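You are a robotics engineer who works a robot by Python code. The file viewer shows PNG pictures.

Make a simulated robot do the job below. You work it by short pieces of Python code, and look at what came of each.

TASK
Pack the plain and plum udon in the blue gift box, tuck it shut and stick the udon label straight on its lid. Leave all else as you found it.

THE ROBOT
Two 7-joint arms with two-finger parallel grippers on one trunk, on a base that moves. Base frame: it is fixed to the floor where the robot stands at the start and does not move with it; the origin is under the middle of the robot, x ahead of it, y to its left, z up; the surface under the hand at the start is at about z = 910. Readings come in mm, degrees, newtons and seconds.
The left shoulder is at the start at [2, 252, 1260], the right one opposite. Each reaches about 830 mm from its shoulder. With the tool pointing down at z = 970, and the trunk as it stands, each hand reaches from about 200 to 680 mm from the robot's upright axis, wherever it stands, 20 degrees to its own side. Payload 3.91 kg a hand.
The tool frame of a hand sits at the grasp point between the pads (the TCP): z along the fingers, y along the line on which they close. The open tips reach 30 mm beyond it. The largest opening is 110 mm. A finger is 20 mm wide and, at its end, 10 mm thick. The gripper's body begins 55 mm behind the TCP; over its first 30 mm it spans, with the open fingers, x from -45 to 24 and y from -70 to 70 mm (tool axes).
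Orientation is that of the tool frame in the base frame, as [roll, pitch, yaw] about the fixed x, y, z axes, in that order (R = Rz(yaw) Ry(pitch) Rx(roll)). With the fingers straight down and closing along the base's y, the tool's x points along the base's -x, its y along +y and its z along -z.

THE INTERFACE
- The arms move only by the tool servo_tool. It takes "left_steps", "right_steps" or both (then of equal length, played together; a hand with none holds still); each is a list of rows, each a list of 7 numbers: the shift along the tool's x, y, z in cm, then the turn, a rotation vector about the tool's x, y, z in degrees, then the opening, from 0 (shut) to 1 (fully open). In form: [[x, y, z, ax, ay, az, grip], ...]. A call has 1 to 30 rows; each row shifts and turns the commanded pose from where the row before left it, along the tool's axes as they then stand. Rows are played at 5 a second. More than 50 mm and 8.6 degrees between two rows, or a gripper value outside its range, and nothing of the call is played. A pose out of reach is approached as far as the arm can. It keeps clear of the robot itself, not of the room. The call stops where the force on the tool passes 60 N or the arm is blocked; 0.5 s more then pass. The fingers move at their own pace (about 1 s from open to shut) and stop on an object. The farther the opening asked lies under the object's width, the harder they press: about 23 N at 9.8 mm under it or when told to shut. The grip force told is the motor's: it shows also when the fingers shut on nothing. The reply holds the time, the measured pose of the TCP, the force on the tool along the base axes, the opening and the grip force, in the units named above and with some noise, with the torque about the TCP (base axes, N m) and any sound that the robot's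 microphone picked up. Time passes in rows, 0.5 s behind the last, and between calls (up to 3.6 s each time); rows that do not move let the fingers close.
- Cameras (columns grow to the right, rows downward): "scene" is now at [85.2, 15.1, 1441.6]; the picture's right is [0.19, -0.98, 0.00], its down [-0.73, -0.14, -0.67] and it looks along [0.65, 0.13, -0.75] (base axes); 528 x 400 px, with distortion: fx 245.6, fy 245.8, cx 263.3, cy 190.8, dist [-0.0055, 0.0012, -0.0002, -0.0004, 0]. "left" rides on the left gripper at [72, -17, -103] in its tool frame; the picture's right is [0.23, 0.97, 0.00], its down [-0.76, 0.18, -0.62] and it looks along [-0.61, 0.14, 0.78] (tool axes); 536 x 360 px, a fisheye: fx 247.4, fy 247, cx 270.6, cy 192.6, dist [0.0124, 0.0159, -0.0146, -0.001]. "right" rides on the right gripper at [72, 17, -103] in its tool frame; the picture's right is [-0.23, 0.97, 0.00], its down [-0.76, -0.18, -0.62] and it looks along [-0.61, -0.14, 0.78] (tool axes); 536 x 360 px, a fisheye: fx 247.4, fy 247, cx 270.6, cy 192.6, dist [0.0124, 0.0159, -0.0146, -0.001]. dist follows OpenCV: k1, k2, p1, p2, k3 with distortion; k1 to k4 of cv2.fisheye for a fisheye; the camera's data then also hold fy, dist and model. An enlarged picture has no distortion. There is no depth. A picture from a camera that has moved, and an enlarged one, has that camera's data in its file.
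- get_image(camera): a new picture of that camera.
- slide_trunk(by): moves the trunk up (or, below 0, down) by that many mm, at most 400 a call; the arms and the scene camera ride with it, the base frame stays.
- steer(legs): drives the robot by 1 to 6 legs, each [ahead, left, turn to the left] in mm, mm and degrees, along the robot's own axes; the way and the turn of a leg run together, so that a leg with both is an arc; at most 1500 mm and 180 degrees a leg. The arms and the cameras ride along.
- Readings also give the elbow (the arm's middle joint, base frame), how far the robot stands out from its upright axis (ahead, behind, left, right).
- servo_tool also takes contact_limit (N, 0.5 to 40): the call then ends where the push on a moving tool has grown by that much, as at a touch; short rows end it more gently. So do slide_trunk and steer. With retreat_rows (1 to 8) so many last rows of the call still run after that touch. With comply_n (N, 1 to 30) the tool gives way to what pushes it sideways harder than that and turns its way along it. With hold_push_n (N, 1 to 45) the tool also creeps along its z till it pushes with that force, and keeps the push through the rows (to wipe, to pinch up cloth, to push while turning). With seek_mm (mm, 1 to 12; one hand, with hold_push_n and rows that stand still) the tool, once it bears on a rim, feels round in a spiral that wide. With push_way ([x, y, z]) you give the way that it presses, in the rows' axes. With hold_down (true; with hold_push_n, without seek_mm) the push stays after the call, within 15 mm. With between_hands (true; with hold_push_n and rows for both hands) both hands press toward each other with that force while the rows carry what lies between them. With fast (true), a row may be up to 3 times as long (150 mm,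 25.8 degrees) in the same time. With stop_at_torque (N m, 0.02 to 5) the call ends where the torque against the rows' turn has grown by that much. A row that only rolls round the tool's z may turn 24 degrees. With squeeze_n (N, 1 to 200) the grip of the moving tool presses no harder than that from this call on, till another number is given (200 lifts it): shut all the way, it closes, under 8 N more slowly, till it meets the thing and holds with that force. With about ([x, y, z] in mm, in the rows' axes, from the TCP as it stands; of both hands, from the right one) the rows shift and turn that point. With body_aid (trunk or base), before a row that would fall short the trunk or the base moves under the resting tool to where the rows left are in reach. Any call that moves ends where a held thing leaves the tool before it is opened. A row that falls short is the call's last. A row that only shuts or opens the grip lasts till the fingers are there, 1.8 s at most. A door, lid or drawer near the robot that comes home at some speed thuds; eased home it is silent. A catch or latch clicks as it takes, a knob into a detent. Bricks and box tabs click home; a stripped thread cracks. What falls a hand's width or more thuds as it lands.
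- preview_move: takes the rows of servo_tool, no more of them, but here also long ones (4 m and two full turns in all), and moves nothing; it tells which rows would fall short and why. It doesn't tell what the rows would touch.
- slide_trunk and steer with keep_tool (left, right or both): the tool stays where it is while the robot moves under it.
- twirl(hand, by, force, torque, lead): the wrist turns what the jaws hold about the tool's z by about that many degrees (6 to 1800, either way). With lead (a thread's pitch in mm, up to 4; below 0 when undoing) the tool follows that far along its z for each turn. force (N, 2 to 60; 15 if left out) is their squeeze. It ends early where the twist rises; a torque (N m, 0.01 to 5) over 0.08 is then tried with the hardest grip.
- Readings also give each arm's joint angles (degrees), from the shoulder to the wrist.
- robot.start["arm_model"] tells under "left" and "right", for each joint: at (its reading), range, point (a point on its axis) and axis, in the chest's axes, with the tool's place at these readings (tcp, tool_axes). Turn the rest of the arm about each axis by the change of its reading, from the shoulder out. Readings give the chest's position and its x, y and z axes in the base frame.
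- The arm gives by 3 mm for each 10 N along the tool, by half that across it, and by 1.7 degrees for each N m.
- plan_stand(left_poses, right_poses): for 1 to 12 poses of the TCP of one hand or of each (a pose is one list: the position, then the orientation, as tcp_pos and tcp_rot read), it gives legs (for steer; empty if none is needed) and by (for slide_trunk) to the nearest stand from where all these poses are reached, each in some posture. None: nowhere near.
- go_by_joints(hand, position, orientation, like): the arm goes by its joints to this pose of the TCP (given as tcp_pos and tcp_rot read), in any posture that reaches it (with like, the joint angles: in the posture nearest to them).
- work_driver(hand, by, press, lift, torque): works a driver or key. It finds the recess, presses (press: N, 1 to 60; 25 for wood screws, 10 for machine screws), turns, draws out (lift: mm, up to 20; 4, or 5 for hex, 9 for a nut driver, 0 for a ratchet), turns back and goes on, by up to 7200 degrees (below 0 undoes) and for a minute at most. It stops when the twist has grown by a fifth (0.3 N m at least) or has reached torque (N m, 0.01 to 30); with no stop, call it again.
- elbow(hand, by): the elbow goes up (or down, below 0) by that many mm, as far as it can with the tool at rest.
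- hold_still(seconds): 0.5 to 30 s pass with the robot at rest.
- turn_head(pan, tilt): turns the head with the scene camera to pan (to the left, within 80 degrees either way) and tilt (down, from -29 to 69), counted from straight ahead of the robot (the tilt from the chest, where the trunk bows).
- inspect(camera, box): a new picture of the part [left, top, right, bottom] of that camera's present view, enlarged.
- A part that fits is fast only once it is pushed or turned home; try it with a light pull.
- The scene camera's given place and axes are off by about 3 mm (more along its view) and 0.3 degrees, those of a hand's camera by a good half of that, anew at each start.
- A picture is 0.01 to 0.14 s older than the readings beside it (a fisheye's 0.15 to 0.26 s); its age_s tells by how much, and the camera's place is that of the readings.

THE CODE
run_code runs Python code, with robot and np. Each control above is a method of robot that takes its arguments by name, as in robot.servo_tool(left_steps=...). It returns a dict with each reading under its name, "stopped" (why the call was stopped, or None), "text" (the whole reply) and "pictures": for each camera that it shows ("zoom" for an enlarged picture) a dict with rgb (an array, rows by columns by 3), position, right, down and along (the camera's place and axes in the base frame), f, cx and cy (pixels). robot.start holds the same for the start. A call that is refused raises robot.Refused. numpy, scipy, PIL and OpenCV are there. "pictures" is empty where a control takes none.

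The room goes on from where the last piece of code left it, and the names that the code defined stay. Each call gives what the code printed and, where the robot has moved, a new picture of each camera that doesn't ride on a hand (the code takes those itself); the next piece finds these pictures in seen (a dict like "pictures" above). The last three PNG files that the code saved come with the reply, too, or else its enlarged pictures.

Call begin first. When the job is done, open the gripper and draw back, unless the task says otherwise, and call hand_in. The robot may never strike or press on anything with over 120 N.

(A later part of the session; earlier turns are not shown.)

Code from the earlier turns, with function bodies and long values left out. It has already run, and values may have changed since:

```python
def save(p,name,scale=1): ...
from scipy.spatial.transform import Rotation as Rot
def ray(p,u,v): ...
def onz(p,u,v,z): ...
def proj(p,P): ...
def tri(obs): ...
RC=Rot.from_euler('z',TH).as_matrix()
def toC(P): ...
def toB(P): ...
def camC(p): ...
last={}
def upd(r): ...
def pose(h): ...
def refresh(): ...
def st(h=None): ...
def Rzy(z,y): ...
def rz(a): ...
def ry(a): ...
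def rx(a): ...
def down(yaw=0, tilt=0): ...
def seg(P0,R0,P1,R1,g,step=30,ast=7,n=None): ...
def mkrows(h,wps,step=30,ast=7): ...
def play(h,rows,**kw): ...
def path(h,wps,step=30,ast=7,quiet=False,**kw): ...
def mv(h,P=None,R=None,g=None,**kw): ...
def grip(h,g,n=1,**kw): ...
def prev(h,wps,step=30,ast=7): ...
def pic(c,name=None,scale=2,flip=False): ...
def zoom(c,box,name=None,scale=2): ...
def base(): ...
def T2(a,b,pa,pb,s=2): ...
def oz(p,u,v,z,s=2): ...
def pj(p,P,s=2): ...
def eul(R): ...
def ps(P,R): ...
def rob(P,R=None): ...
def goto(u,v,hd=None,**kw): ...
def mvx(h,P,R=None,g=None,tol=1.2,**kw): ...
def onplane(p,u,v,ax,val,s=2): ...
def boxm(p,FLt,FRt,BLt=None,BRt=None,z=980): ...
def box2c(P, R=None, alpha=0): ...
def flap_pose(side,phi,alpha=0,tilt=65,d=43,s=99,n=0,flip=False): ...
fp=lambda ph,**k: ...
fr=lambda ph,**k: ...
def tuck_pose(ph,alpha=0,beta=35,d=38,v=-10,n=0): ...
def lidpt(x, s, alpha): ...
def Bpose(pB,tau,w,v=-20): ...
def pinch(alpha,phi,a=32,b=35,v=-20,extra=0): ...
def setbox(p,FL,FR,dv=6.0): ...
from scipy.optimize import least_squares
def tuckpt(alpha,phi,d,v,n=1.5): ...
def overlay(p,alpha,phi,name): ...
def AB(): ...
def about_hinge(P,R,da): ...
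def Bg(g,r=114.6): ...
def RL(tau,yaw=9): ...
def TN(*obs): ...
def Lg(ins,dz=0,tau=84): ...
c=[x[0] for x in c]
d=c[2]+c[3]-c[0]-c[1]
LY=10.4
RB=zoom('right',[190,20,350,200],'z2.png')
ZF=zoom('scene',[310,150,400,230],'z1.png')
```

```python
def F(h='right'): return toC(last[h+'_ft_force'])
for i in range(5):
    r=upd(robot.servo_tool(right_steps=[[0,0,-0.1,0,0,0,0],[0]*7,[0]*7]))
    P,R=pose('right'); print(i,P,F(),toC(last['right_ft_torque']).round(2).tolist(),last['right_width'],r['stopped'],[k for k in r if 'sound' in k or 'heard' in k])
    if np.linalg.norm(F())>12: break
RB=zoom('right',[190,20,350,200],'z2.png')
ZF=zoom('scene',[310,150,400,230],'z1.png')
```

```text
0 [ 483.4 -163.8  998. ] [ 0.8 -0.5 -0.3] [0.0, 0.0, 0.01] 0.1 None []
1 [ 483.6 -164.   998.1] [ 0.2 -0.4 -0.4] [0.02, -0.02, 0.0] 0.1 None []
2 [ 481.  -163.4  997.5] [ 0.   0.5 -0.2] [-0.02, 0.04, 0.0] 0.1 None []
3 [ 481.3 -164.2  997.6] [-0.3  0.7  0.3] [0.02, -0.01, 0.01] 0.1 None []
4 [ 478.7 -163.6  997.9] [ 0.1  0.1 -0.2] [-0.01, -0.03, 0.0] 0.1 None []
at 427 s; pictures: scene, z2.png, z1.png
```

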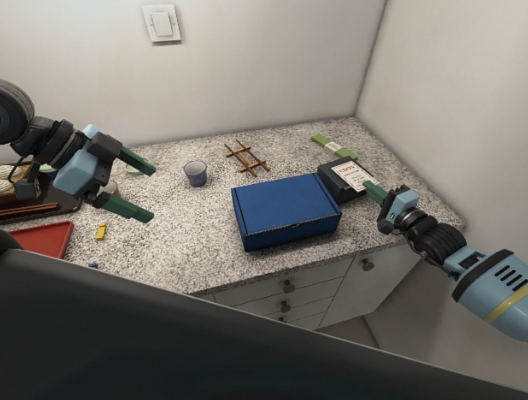

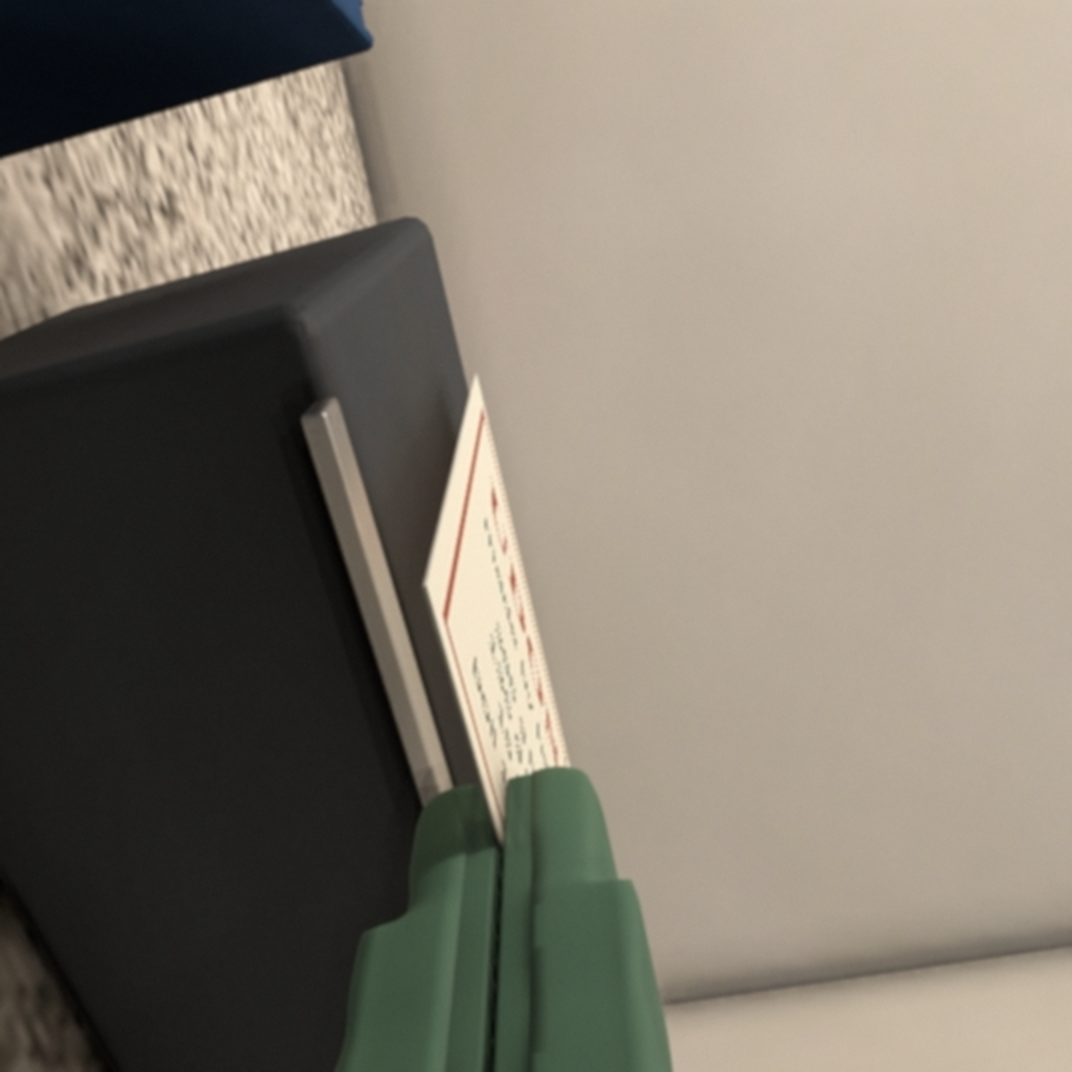

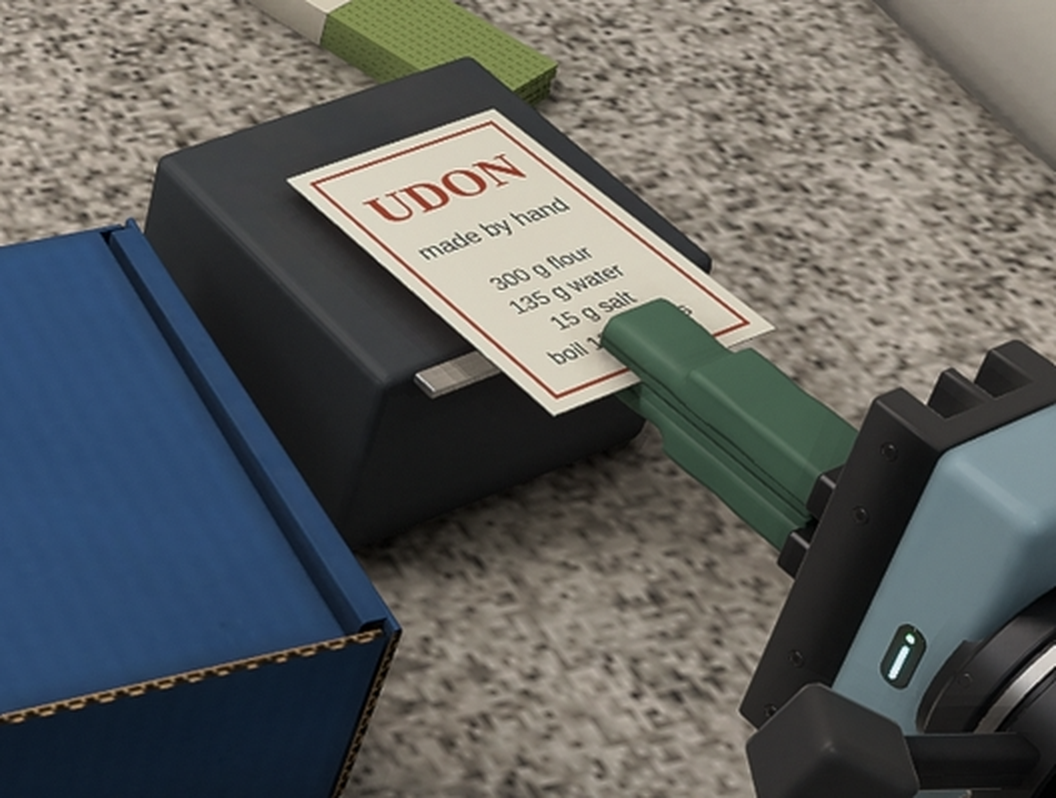

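```python
P,R=pose('right')
mv('right',P+[-15,0,55],RL(82,8),step=12)
prev('right',[([450,-40,1050],RL(80,0)),([450,65,1040],RL(80,0)),([450,65,1005],RL(80,0))])
```

```text
right P [ 464.1 -163.9 1052. ] z [0.98, 0.13, -0.13] y [0.13, 0.02, 0.99] F [-0.2 -0.3  0.3] w 0.1 gf 21.7 elb [ -27.8 -227.7 1062.4] q [45.0, 39.8, -49.9, 97.4, -143.4, 14.0, -73.0]
right hand would fall short: row 6, 7, 8, 9 (row 6: the arm would meet the robot's body; short by 21.0 mm and 0.0 degrees; another posture of the arm reaches the last pose; with body_aid the robot looks for a place from which the rows are in reach)
at 428 s; pictures: scene
```

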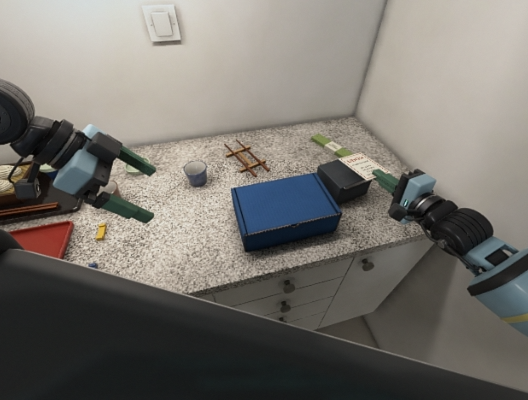

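```python
goto(-5,262,-10,keep_tool='right')
upd(robot.turn_head(pan=-10,tilt=45))
prev('right',[([450,-40,1050],RL(80,0)),([450,65,1040],RL(80,0)),([450,65,1005],RL(80,0)),([400,65,1015],RL(80,0))])
prev('left',[([540,230,1120],down(-90,30)),([565,90,1060],down(-90,40)),([565,85,1005],down(-90,40))])
```

```text
left P [ 359.9  518.9 1156.5] z [0.21, -0.55, -0.81] y [0.94, 0.35, 0.0] F [-0.6  0.6  1. ] w 109.9 gf 0.1 elb [ 104.2  834.6 1258.1] q [118.3, 93.2, -101.3, 133.2, 108.6, -65.0, -20.9]
right P [ 465.5 -161.6 1051. ] z [0.98, 0.14, -0.13] y [0.13, 0.02, 0.99] F [ 0.3  0.5 -0.8] w 0.1 gf 22.2 elb [ -22.9 -244.6 1050.9] q [17.0, 50.5, -17.7, 107.5, -152.3, 17.2, -65.8]
base [ -8.2 261.8] hd -9.8 out [568.0, 280.0, 654.0, 583.0] trunk [-517.0, -2.0] chest [ -27.2  264.7 1264.7]
right hand would fall short: row 5, 6, 7, 8, 9 (row 5: the arm would meet the robot's body; short by 3.0 mm and 0.0 degrees; another posture of the arm reaches the last pose; with body_aid the robot looks for a place from which the rows are in reach)
every row is in reach
at 434 s; pictures: scene
```

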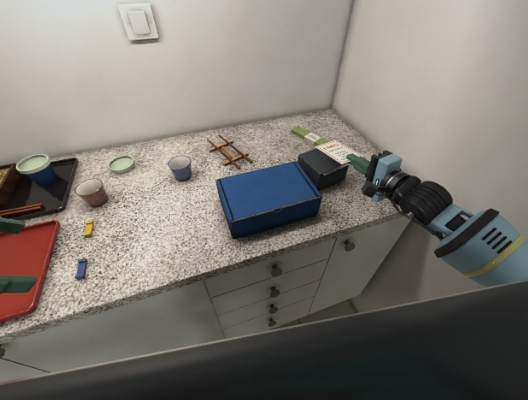

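```python
mv('right',[455,-70,1060],RL(80,0),step=20)
for i in range(2):
    r=upd(robot.elbow(hand='right',by=80)); st('right')
    if toC(last['right_elbow'])[1]<-305: break
prev('right',[([450,65,1040],RL(80,0)),([450,65,1005],RL(80,0)),([400,65,1015],RL(80,0))])
```

```text
right P [ 453.8  -67.2 1069.4] z [0.99, -0.01, -0.16] y [0.16, 0.0, 0.99] F [ 0.3 -0.5 -0.3] w 0.1 gf 21.9 elb [  5.8 -42.8 939.2] q [11.8, 7.9, -0.1, 122.1, -164.6, 46.5, -94.6]
right P [ 453.9  -67.2 1069.4] z [0.99, -0.01, -0.16] y [0.16, 0.0, 0.99] F [0.4 0.3 0.5] w 0.1 gf 22.0 elb [  4.1 -43.1 934.6] q [11.8, 7.9, -0.1, 122.0, -164.6, 46.5, -94.5]
right P [ 453.9  -67.6 1069.4] z [0.99, -0.01, -0.16] y [0.16, 0.0, 0.99] F [-0.5 -0.1  0.6] w 0.1 gf 21.9 elb [  4.1 -43.1 934.6] q [11.8, 8.0, -0.1, 122.0, -164.6, 46.4, -94.5]
right hand would fall short: row 2, 3, 4, 5 (row 2: the arm would meet the robot's body; short by 27.0 mm and 0.0 degrees; another posture of the arm reaches the last pose; with body_aid the robot looks for a place from which the rows are in reach)
at 436 s; pictures: scene
```

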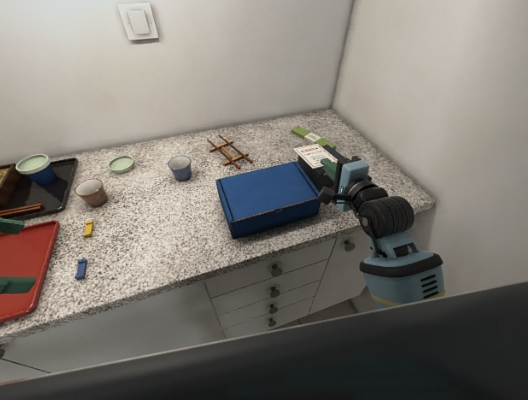

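```python
AM=robot.start['arm_model']
def FK(h,q,full=False):
    m=AM[h]; Rw=np.eye(3); t=np.zeros(3); pts=[]
    for i in range(7):
        a=np.array(m['axis'][i]); p=np.array(m['point'][i]); pts.append(Rw@p+t)
        Ri=Rot.from_rotvec(a/np.linalg.norm(a)*np.radians(q[i]-m['at'][i])).as_matrix()
        t=Rw@(p-Ri@p)+t; Rw=Rw@Ri
    P=Rw@np.array(m['tcp'])+t; R=Rw@np.array(m['tool_axes']).T
    Cc=np.array(last['chest axes']); c0=np.array(last['chest position'])
    Cc=Cc if abs(Cc[2,0])>0.05 and Cc[0,2]<0 else Cc.T
    W=lambda x: toC(Cc@x+c0)
    return (W(P),RC.T@Cc@R,[W(x) for x in pts]) if full else (W(P),RC.T@Cc@R)
P,R,pts=FK('right',last['right_joint angles'],True); print(P,R.round(2).tolist(),pts[3],pose('right')[0],pose('right')[1].round(2).tolist())
def IK(h,P,R,q0,fix=None):
    lo,hi=np.array(AM[h]['range']).T
    def f(q):
        p,r=FK(h,q); e=[*(p-P),*(200*Rot.from_matrix(r.T@R).as_rotvec()),*(0.002*(q-q0))]
        if fix: e.append(q[fix[0]]-fix[1])
        return e
    s=least_squares(f,np.clip(q0,lo+1,hi-1),bounds=(lo,hi)); return s.x,np.linalg.norm(s.fun[:6])
for q3 in (-20,-50,-80,-100):
  for seed in ([60,40,q3,120,15,-50,90],[60,40,q3,120,-160,50,-60],[60,40,q3,120,160,50,-30]):
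    q,e=IK('right',np.array([450,65,1005.]),RL(80,0),np.array(seed,float),(2,q3))
    if e<2: print(q.round(0),round(e,1),FK('right',q,True)[2][3])
```

```text
[ 452.6 -115.9 1187.6] [[0.09, -0.05, 0.99], [1.0, 0.04, -0.09], [-0.03, 1.0, 0.06]] [ 45.5 -61.3 961.4] [ 453.9  -67.6 1069.4] [[0.01, 0.16, 0.99], [1.0, 0.0, -0.01], [-0.0, 0.99, -0.16]]
[ -5.  -5. -20. 112. -11. -35.  96.] 0.0 [-27.6  44.3 935.4]
[ -4.  -1. -23. 112. 164.  36. -75.] 2.0 [-24.8  21.8 934.6]
[ 14.  24. -50. 112. -29. -49. 148.] 0.0 [  27.  -124.9  978. ]
[ 14.  24. -50. 112. 151.  49. -32.] 0.0 [  27.1 -124.9  978. ]
[ 36.  33. -76. 113. -29. -60. 172.] 1.8 [  87.3 -188.  1051.7]
[ 39.  34. -80. 112. 151.  61.  -4.] 0.0 [  94.7 -192.7 1062. ]
[  56.   34. -100.  112.  154.   69.   10.] 0.0 [ 138.1 -204.2 1123. ]
at 436 s; pictures: none, as the robot has not moved
```

```python
def FK(h,q,full=False):
    m=AM[h]; Rw=np.eye(3); t=np.zeros(3); pts=[]
    for i in range(7):
        a=np.array(m['axis'][i]); p=np.array(m['point'][i]); pts.append(Rw@p+t)
        Ri=Rot.from_rotvec(a/np.linalg.norm(a)*np.radians(q[i]-m['at'][i])).as_matrix()
        t=Rw@(p-Ri@p)+t; Rw=Rw@Ri
    P=Rw@np.array(m['tcp'])+t; R=Rw@np.array(m['tool_axes']).T
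    Cc=np.array(last['chest axes']).T; c0=np.array(last['chest position'])
    W=lambda x: toC(Cc@x+c0)
    return (W(P),RC.T@Cc@R,[W(x) for x in pts]) if full else (W(P),RC.T@Cc@R)
P,R,pts=FK('right',last['right_joint angles'],True); print(P,R.round(2).tolist(),pts[3],pose('right')[0])
for tgt in ([450,65,1005.],[430,-20,1120.]):
 print(tgt)
 for q3 in (-20,-50,-80,-100,-120):
  for seed in ([60,40,q3,120,15,-50,90],[60,40,q3,120,-160,50,-60],[60,40,q3,120,160,50,-30],[60,40,q3,120,-20,-50,-160]):
    q,e=IK('right',np.array(tgt),RL(80,0),np.array(seed,float),(2,q3))
    if e<1: print(q.round(0),round(e,1),FK('right',q,True)[2][3])
```

```text
[ 453.3  -69.6 1069. ] [[0.01, 0.16, 0.99], [1.0, 0.0, -0.01], [-0.0, 0.99, -0.16]] [  4.1 -43.9 937.3] [ 453.9  -67.6 1069.4]
[450, 65, 1005.0]
[  6.   1. -20. 117. -17. -38. 106.] 0.0 [-21.1  11.5 929.4]
[  6.   1. -20. 117. 164.  38. -74.] 0.0 [-21.   11.3 929.4]
[ 26.  29. -50. 117. -30. -53. 153.] 0.0 [  46.1 -148.3  985.1]
[ 26.  29. -50. 117. 150.  53. -27.] 0.0 [  46.2 -148.4  985.2]
[ 51.  39. -80. 117. 150.  66.  -2.] 0.0 [ 115.5 -204.5 1068.3]
[  68.   39. -100.  117.  153.   72.   11.] 0.0 [ 158.1 -211.7 1125.7]
[  68.   39. -100.  117.  -27.  -72. -169.] 0.0 [ 158.  -211.8 1125.6]
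[  85.   34. -120.  117.  158.   79.   26.] 0.0 [ 201.  -197.1 1188.7]
[  85.   34. -120.  117.  -22.  -79. -154.] 0.0 [ 200.9 -197.2 1188.6]
[430, -20, 1120.0]
[ 20.  27. -20. 133.  -0. -59. 120.] 0.0 [  22.7 -144.2  975.9]
[ 41.  51. -50. 133.  -8. -61. 157.] 0.0 [  52.7 -254.3 1088.2]
[  86.   58. -102.  133.  -12.  -66. -172.] 1.0 [  98.9 -284.6 1220.4]
[ 102.   55. -120.  133.  -13.  -68. -162.] 0.0 [ 117.9 -277.4 1268.8]
at 436 s; pictures: none, as the robot has not moved
```

```python
for vv in (-68,-100,-130):
    print(vv); prev('right',[([450,vv,1040],RL(80,0)),([450,vv,1003],RL(81,0)),([410,vv,1012],RL(81,0)),([390,vv,1060],RL(81,0))])
    q,e=IK('right',np.array([450,vv,1003.]),RL(81,0),np.array(last['right_joint angles'])); print(q.round(0),e,FK('right',q,True)[2][3])
```

```text
-68
every row is in reach
[   6.    9.   -2.  115. -163.   34.  -97.] 3.5078665122003e-05 [-28.8 -42.2 933.3]
-100
every row is in reach
[   7.   14.    0.  113. -158.   32.  -97.] 5.1570219779393126e-05 [-30.5 -71.5 939.4]
-130
every row is in reach
[   7.   19.    2.  111. -152.   31.  -97.] 7.510375971290507e-05 [-32.8 -98.8 947.6]
at 436 s; pictures: scene
```

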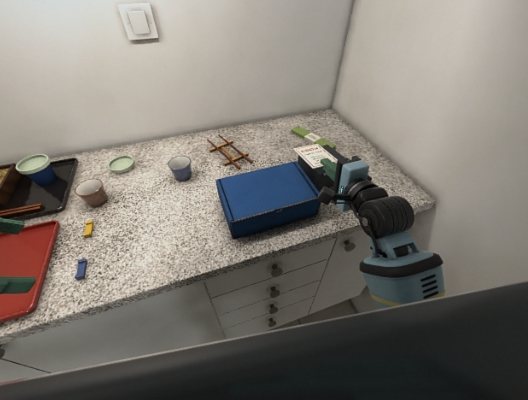

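```python
goto(-8,402,-10)
upd(robot.turn_head(pan=-22,tilt=42))
def LP(tip,yaw=-47,tilt=52):
    R=down(yaw,tilt); return np.array(tip,float)-30*R[:,2],R
prev('left',[([470,430,1150],down(-50,35)),LP([540,150,1100]),LP([565,75,1010]),LP([565,70,985])])
```

```text
left P [ 359.6  654.  1156.5] z [0.21, -0.55, -0.81] y [0.94, 0.35, 0.0] F [ 0.2 -0.9 -0.7] w 109.9 gf 0.1 elb [ 100.9  974.1 1260.3] q [118.4, 93.3, -101.2, 133.3, 108.6, -65.0, -20.8]
right P [ 452.8   66.9 1068. ] z [0.99, -0.01, -0.16] y [0.16, -0.0, 0.99] F [-0.1 -0.3  0.1] w 0.1 gf 21.7 elb [  3.2  94.8 937.2] q [11.8, 8.0, -0.1, 122.0, -164.6, 46.4, -94.5]
base [ -9.1 396.2] hd -9.6 out [541.0, 280.0, 652.0, 353.0] trunk [-516.0, -2.0] chest [ -26.7  399.3 1263.3]
every row is in reach
at 439 s; pictures: scene
```

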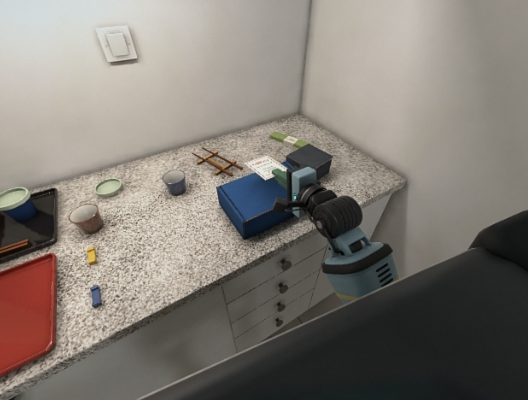

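```python
def LP(tip,yaw=-47,tilt=52,roll=180):
    R=down(yaw,tilt)@rz(roll); return np.array(tip,float)-30*R[:,2],R
for sg in (1,-1):
    prev('left',[([450,500,1170],down(-55,35)@rz(sg*60)),([470,400,1170],down(-50,45)@rz(sg*120)),LP([520,250,1130]),LP([540,150,1100]),LP([565,75,1010]),LP([565,70,985])])
```

```text
every row is in reach
left hand would fall short: row 6, 7, 8, 9 (row 6: the arm would meet the robot's body; short by 9.0 mm and 4.0 degrees; the last pose is in reach with the trunk moved by -50.0 mm; with body_aid the robot looks for a place from which the rows are in reach)
at 439 s; pictures: scene
```

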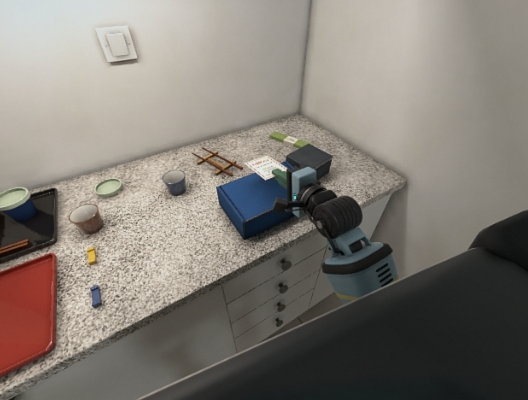

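```python
path('left',[([450,500,1170],down(-55,35)@rz(60),0.0),([470,400,1170],down(-50,45)@rz(120)),LP([520,250,1130]),LP([560,160,1070])],step=25,squeeze_n=10)
mvx('right',[452,66,1025],RL(83,0.3),step=10)
refresh(); st()
LA=pic('left','l.png')
RB=zoom('right',[190,20,350,200],'z2.png')
ZF=zoom('scene',[205,135,335,250],'z1.png')
```

```text
left P [ 541.9  176.9 1095.7] z [0.54, -0.58, -0.61] y [-0.73, -0.68, -0.01] F [-0.4 -0.4  0.6] w 0.0 gf 3.4 elb [ 357.9  570.6 1310.5] q [106.1, 0.8, -114.0, 75.4, 55.5, -33.1, -113.2]
right P [ 452.5   65.  1025. ] z [0.99, 0.01, -0.13] y [0.13, 0.0, 0.99] F [ 1.2 -0.8 -0.2] w 0.1 gf 21.6 elb [-13.4 119.6 930.5] q [7.8, 3.8, 3.0, 117.0, -157.6, 37.4, -106.1]
left P [ 542.9  179.6 1094.4] z [0.54, -0.58, -0.61] y [-0.73, -0.68, -0.01] F [ 0.  -0.4  0.1] w 0.0 gf 3.4 elb [ 360.4  569.7 1310.5] q [107.2, 0.7, -115.0, 76.0, 55.3, -32.6, -111.9]
right P [ 452.6   64.9 1025.1] z [0.99, 0.01, -0.13] y [0.13, 0.0, 0.99] F [-1.  -0.3 -0.2] w 0.1 gf 21.7 elb [-17.9 122.9 930.2] q [7.8, 3.8, 3.0, 117.0, -157.6, 37.4, -106.1]
at 451 s; pictures: scene, l.png, z2.png, z1.png
```

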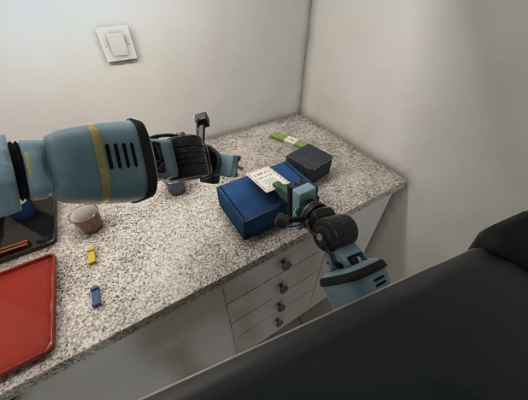

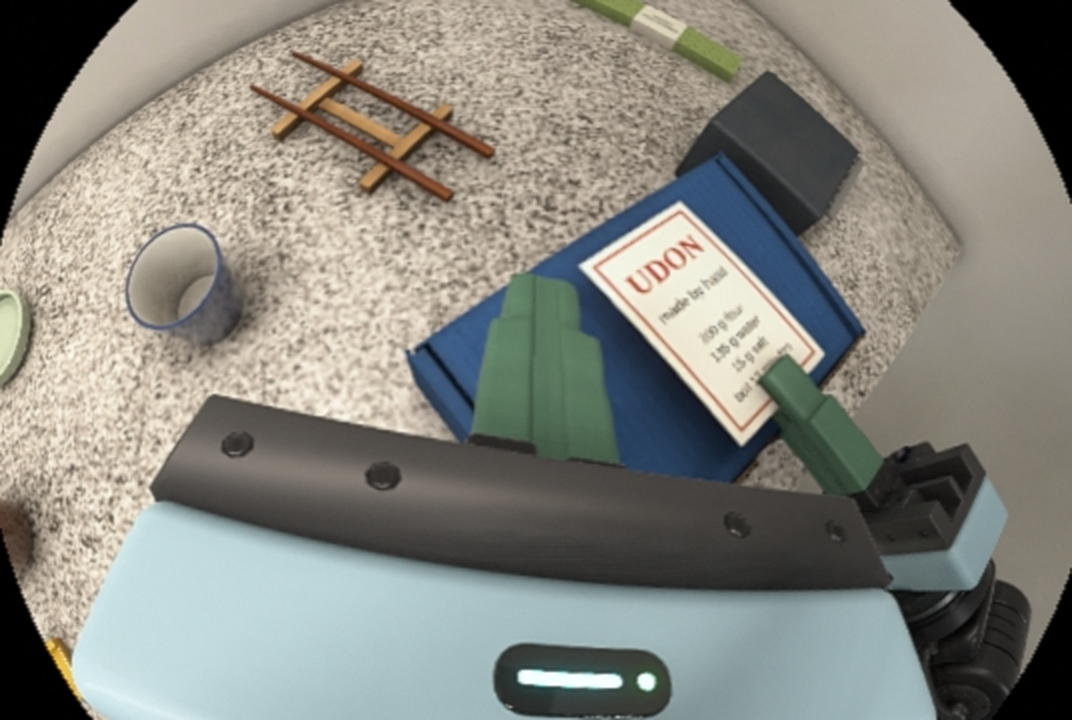

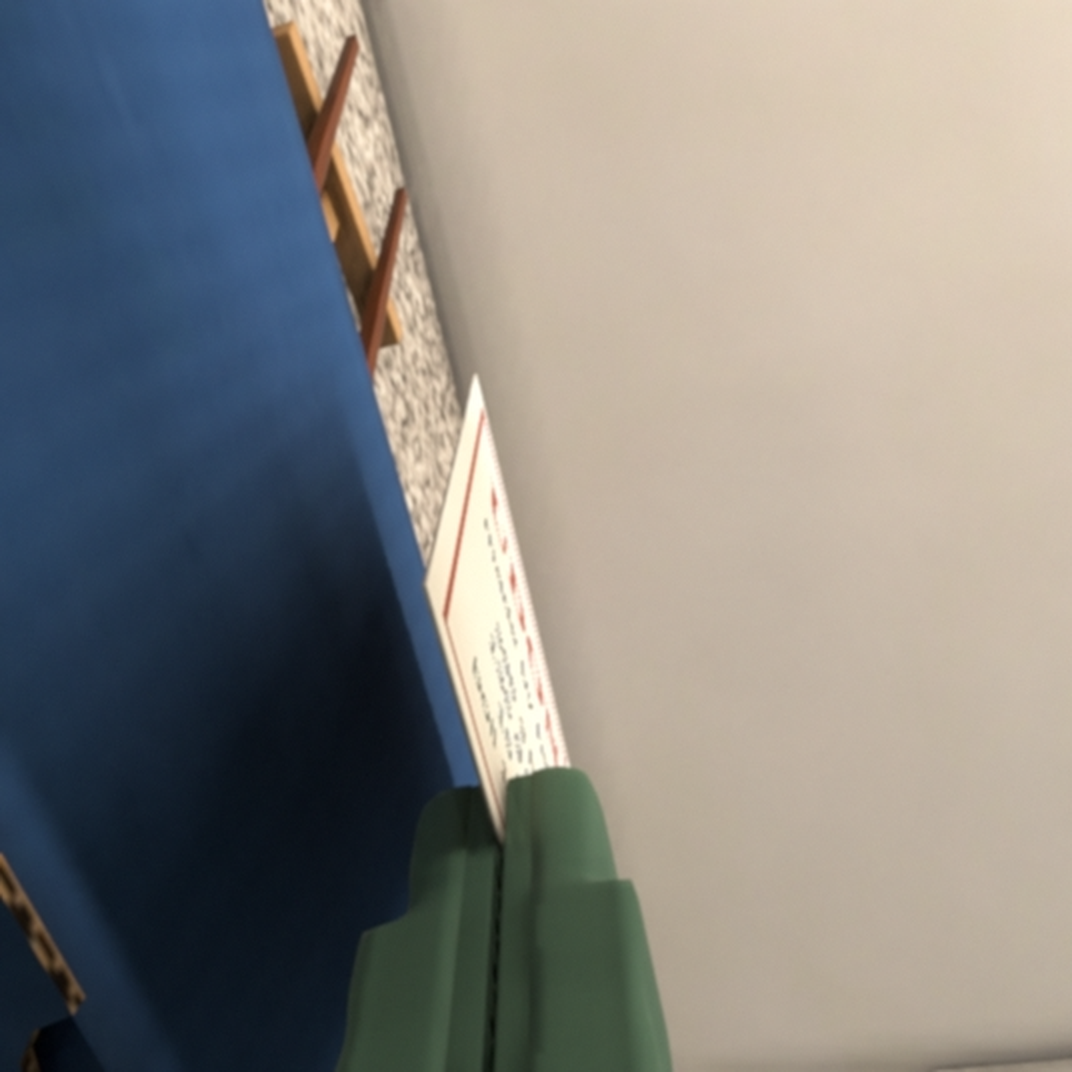

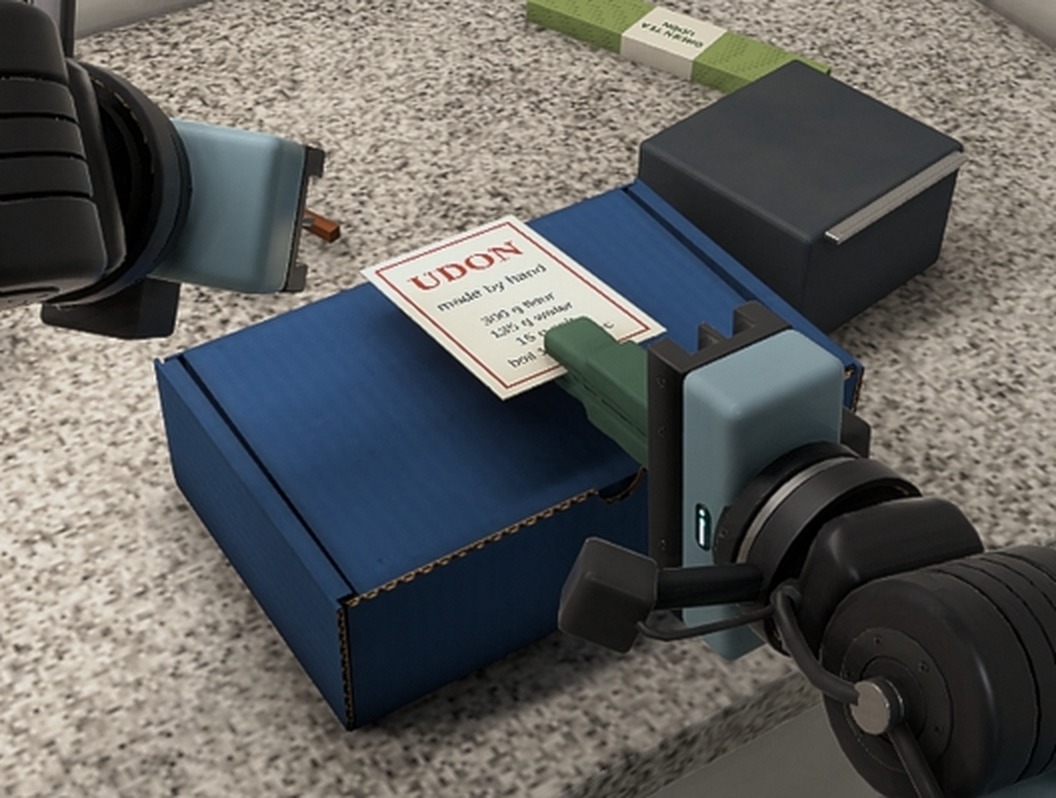

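```python
lab=[TN((LA,742,445),(ZF,503,400)),TN((LA,825,355),(ZF,667,332)),TN((LA,580,265),(ZF,360,272)),TN((LA,679,201),(ZF,513,214))]
for x in lab: print(x)
print('with RB',TN((RB,423,583),(ZF,503,400),(LA,742,445)),TN((RB,475,373),(ZF,360,272),(LA,580,265)))
bx=[TN((LA,406,352),(ZF,155,361)),TN((LA,722,152),(ZF,640,180)),TN((LA,866,332),(ZF,863,366))]
for x in bx: print(x)
c=np.array([x[0] for x in lab]); d=c[2]+c[3]-c[0]-c[1]; e=c[0]+c[2]-c[1]-c[3]
print('label yaw',np.degrees(np.arctan2(d[1],d[0])),np.degrees(np.arctan2(-e[0],e[1])),'pitch',np.degrees(np.arctan2(d[2],d[0])),'roll',np.degrees(np.arctan2(e[2],e[1])),'centre',c.mean(0))
B=np.array([oz(ZF,*a,982.5) for a in [(338,602),(863,366),(155,361),(640,180)]]); print(B)
d=B[2]+B[3]-B[0]-B[1]; e=B[0]+B[2]-B[1]-B[3]
print('box yaw',np.degrees(np.arctan2(d[1],d[0])),np.degrees(np.arctan2(-e[0],e[1])),B.mean(0))
P,R=pose('right'); print('in tool',(c-P)@R)
```

```text
(array([ 465.4,  101.4, 1021.7]), [1.6, 1.6])
(array([ 464.7,   25.5, 1021.9]), [1.1, 1.1])
(array([ 580.7,   99.9, 1004.8]), [1.5, 1.5])
(array([ 581.4,   22.4, 1004.5]), [1.4, 1.4])
with RB (array([ 465.4,  102.1, 1022.2]), [0.9, 2.0, 1.2]) (array([ 579.6,  101.3, 1006.8]), [0.7, 2.0, 1.4])
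(array([598.4, 190.4, 983.8]), [2.6, 2.6])
(array([601.3, -63.3, 980.2]), [0.4, 0.4])
(array([439.3, -60. , 983.5]), [1.3, 1.3])
label yaw -1.1337310771224387 -0.0026460001705015594 pitch -8.42811624273844 roll 0.019152839594592012 centre [ 523.    62.3 1013.2]
[[442.1 184.7 982.5]
 [441.  -62.6 982.5]
 [599.2 187.4 982.5]
 [599.1 -61.8 982.5]]
box yaw 0.6228069865426542 -0.12017071048323011 [520.3  61.9 982.5]
in tool [[ 36.4  -1.7  13.3]
 [-39.4  -1.6  12.2]
 [ 34.4  -3.7 129.9]
 [-43.2  -3.9 130.2]]
at 451 s; pictures: none, as the robot has not moved
```

```python
mvx('right',[451,64.3,1010],RL(82,1.2),step=4,tol=0.8)
refresh(); st('right')
RB=zoom('right',[220,50,310,140],'z2.png')
LA=zoom('left',[270,70,440,240],'l.png')
ZF=zoom('scene',[205,135,335,250],'z1.png')
```

```text
right P [ 451.    64.6 1009.4] z [0.99, 0.02, -0.14] y [0.14, 0.0, 0.99] F [1.2 0.  0.5] w 0.1 gf 21.7 elb [-20.2 110.3 929.5] q [6.9, 5.7, 2.3, 114.9, -155.2, 34.9, -106.9]
right P [ 451.    64.6 1009.3] z [0.99, 0.02, -0.14] y [0.14, 0.01, 0.99] F [-0.6 -0.2  1. ] w 0.1 gf 21.3 elb [-20.2 110.3 929.5] q [6.9, 5.8, 2.3, 114.9, -155.3, 35.0, -106.9]
at 454 s; pictures: scene, z2.png, l.png, z1.png
```

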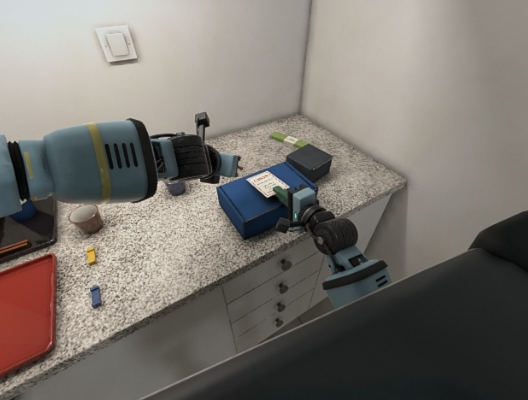

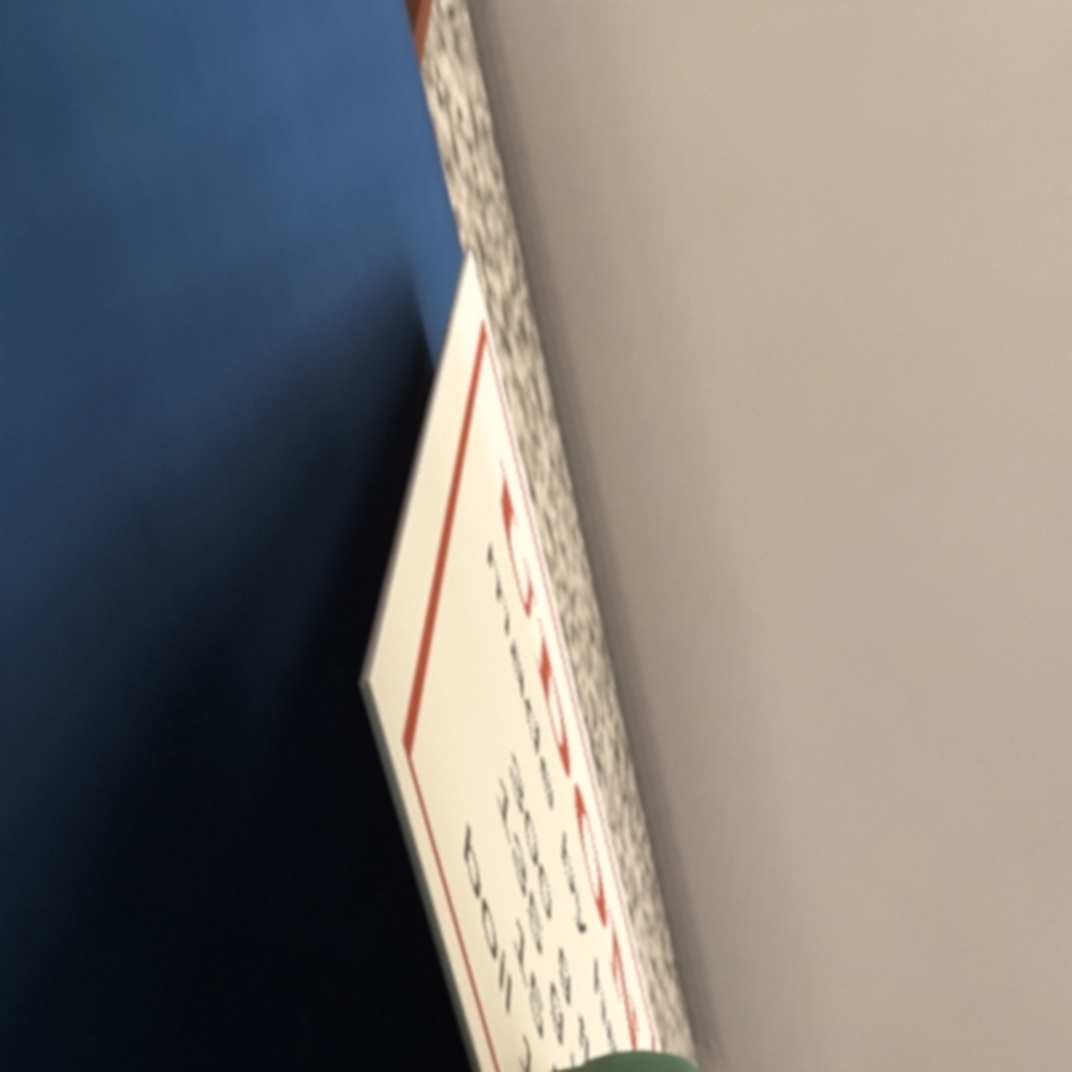

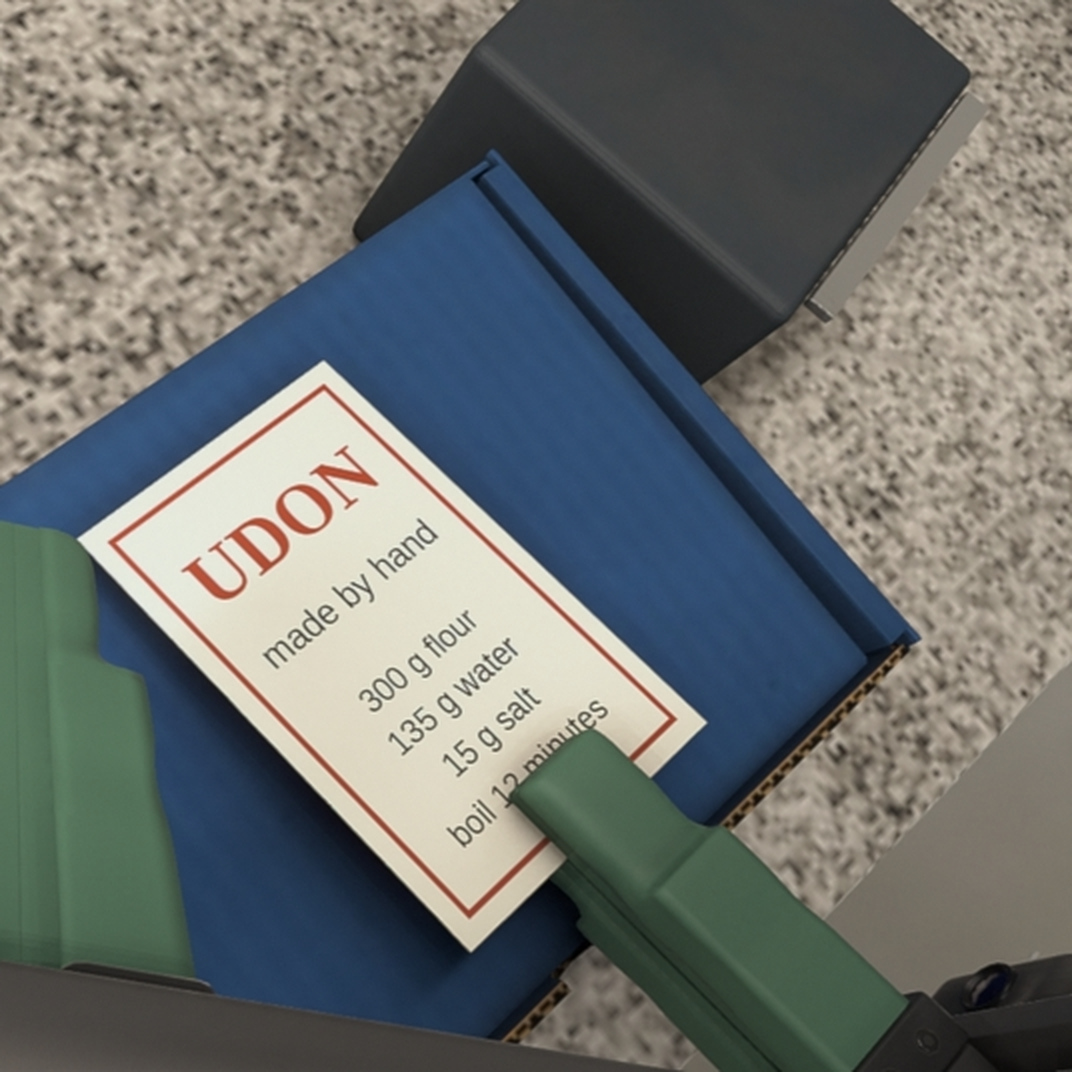

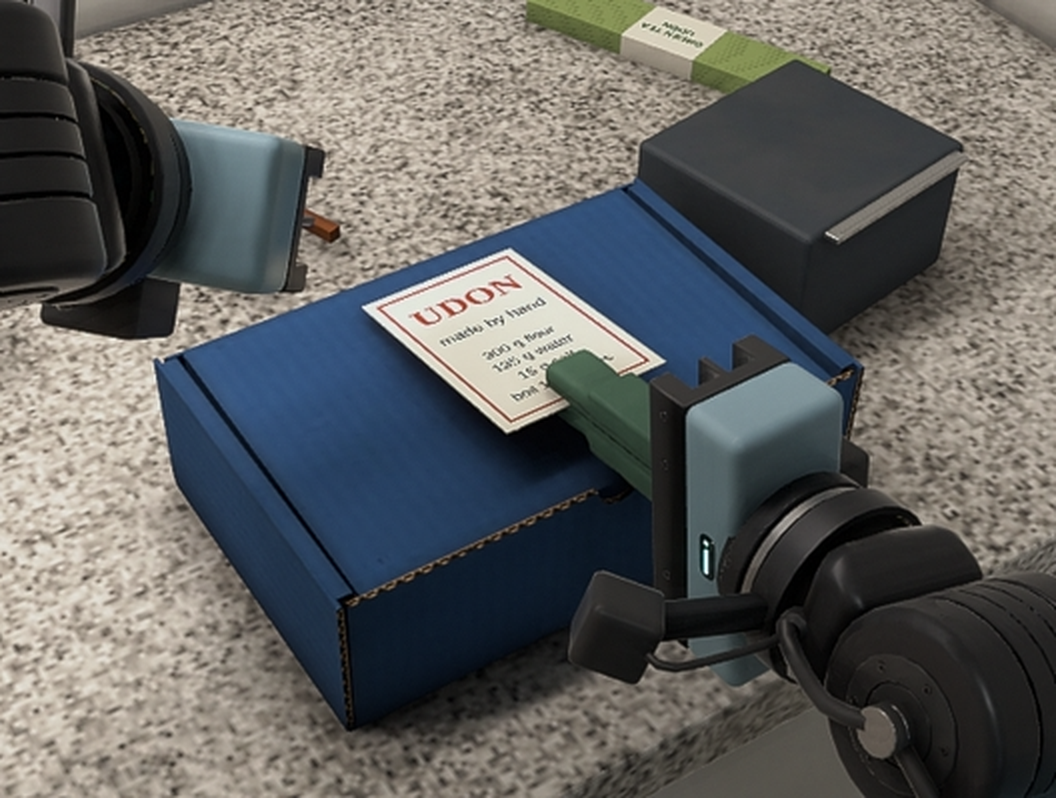

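```python
def yawof(p,a,b,z):
    A=oz(p,*a,z);B=oz(p,*b,z);d=A-B; return round(np.degrees(np.arctan2(-d[0],d[1])),2),A,B
print('label far',yawof(LA,(78,540),(323,361),988)); print('label near',yawof(LA,(471,953),(708,722),1006))
print('hinge',yawof(LA,(0,487),(473,177),983.5)); print('front',yawof(LA,(530,1036),(908,650),983))
print('scene label far',yawof(ZF,(362,306),(510,249),988),'hinge',yawof(ZF,(185,353),(622,188),983.5))
for i in range(3):
    P,R=pose('right')
    r=upd(robot.servo_tool(right_steps=[[*(R.T@np.array([0,0,-0.15])),0,0,0,0],[0]*7,[0]*7,[0]*7])); print(pose('right')[0],F(),toC(last['right_ft_torque']).round(3).tolist())
RB=zoom('right',[220,50,310,140],'z2.png')
```

```text
label far (np.float64(1.06), array([578.1, 103.7, 988. ]), array([579.6,  26.7, 988. ]))
label near (np.float64(0.78), array([ 464.5,  103.3, 1006. ]), array([ 465.5,   26.4, 1006. ]))
hinge (np.float64(-0.45), array([598.5, 107.9, 983.5]), array([597.3, -47.5, 983.5]))
front (np.float64(0.64), array([436.6,  92.5, 983. ]), array([438.2, -53.8, 983. ]))
scene label far (np.float64(0.42), array([579.5,  99.2, 988. ]), array([580. ,  23.6, 988. ])) hinge (np.float64(0.26), array([596.1, 174.9, 983.5]), array([597.1, -49.9, 983.5]))
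[ 451.6   64.3 1007.4] [0.  0.1 0.3] [0.004, 0.02, -0.03]
[ 452.9   63.8 1004. ] [-0.6 -0.4 -0.5] [-0.01, 0.002, 0.01]
[ 451.6   64.2 1004.4] [0.2 0.9 1.2] [0.029, -0.006, -0.04]
at 457 s; pictures: scene, z2.png
```

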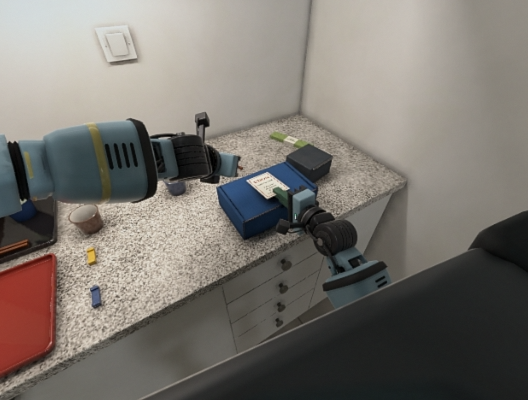

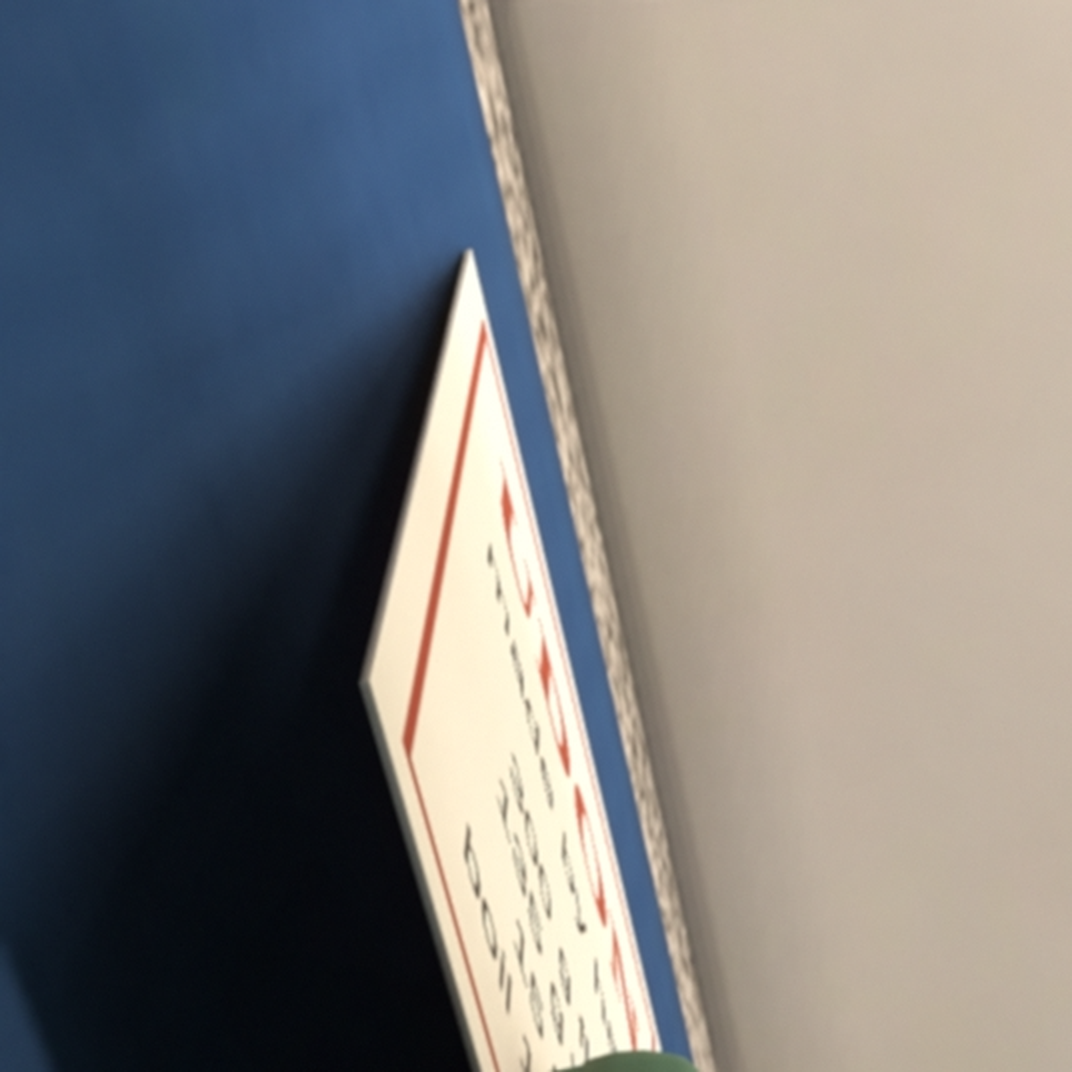

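```python
LQ=lambda tip: LP(tip,roll=160)
prev('left',[LQ([572,90,1050]),LQ([571,60,1015]),LQ([571,60,988])])
path('left',[LQ([572,100,1050]),LQ([571,60,1020])],step=15)
mvx('left',*LQ([571,60,1006]),step=5)
refresh(); st()
LA=pic('left','l.png')
R8=pic('right','r.png')
ZF=zoom('scene',[205,135,335,250],'z1.png')
```

```text
left hand would fall short: row 5 (row 5: the arm would meet the robot's body; short by 21.0 mm and 0.0 degrees; the last pose is in reach with the trunk moved by -100.0 mm; with body_aid the robot looks for a place from which the rows are in reach)
left P [ 555.5   89.4 1048.8] z [0.53, -0.58, -0.62] y [-0.55, -0.79, 0.27] F [-0.1  0.6  0.3] w 0.0 gf 3.4 elb [ 316.4  466.8 1233.3] q [93.6, -17.8, -109.3, 42.2, 67.3, -30.3, -115.5]
left P [ 554.1   86.1 1042.2] z [0.54, -0.58, -0.62] y [-0.54, -0.8, 0.27] F [ 0.6  0.8 -0.2] w 0.0 gf 3.2 elb [ 309.8  467.2 1209.7] q [86.9, -18.4, -96.5, 39.3, 56.8, -34.6, -120.9]
left P [ 554.1   86.2 1042.2] z [0.54, -0.58, -0.62] y [-0.54, -0.8, 0.27] F [ 0.4 -0.4 -1.3] w 0.0 gf 3.0 elb [ 309.8  467.2 1209.7] q [86.9, -18.4, -96.5, 39.3, 56.8, -34.6, -120.9]
right P [ 451.6   64.2 1004.4] z [0.99, 0.02, -0.14] y [0.14, 0.01, 0.99] F [0.7 0.6 0.4] w 0.1 gf 21.9 elb [-25.3 106.9 932.9] q [6.5, 5.9, 2.1, 114.1, -155.0, 34.0, -107.2]
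at 462 s; pictures: scene, l.png, r.png, z1.png
```

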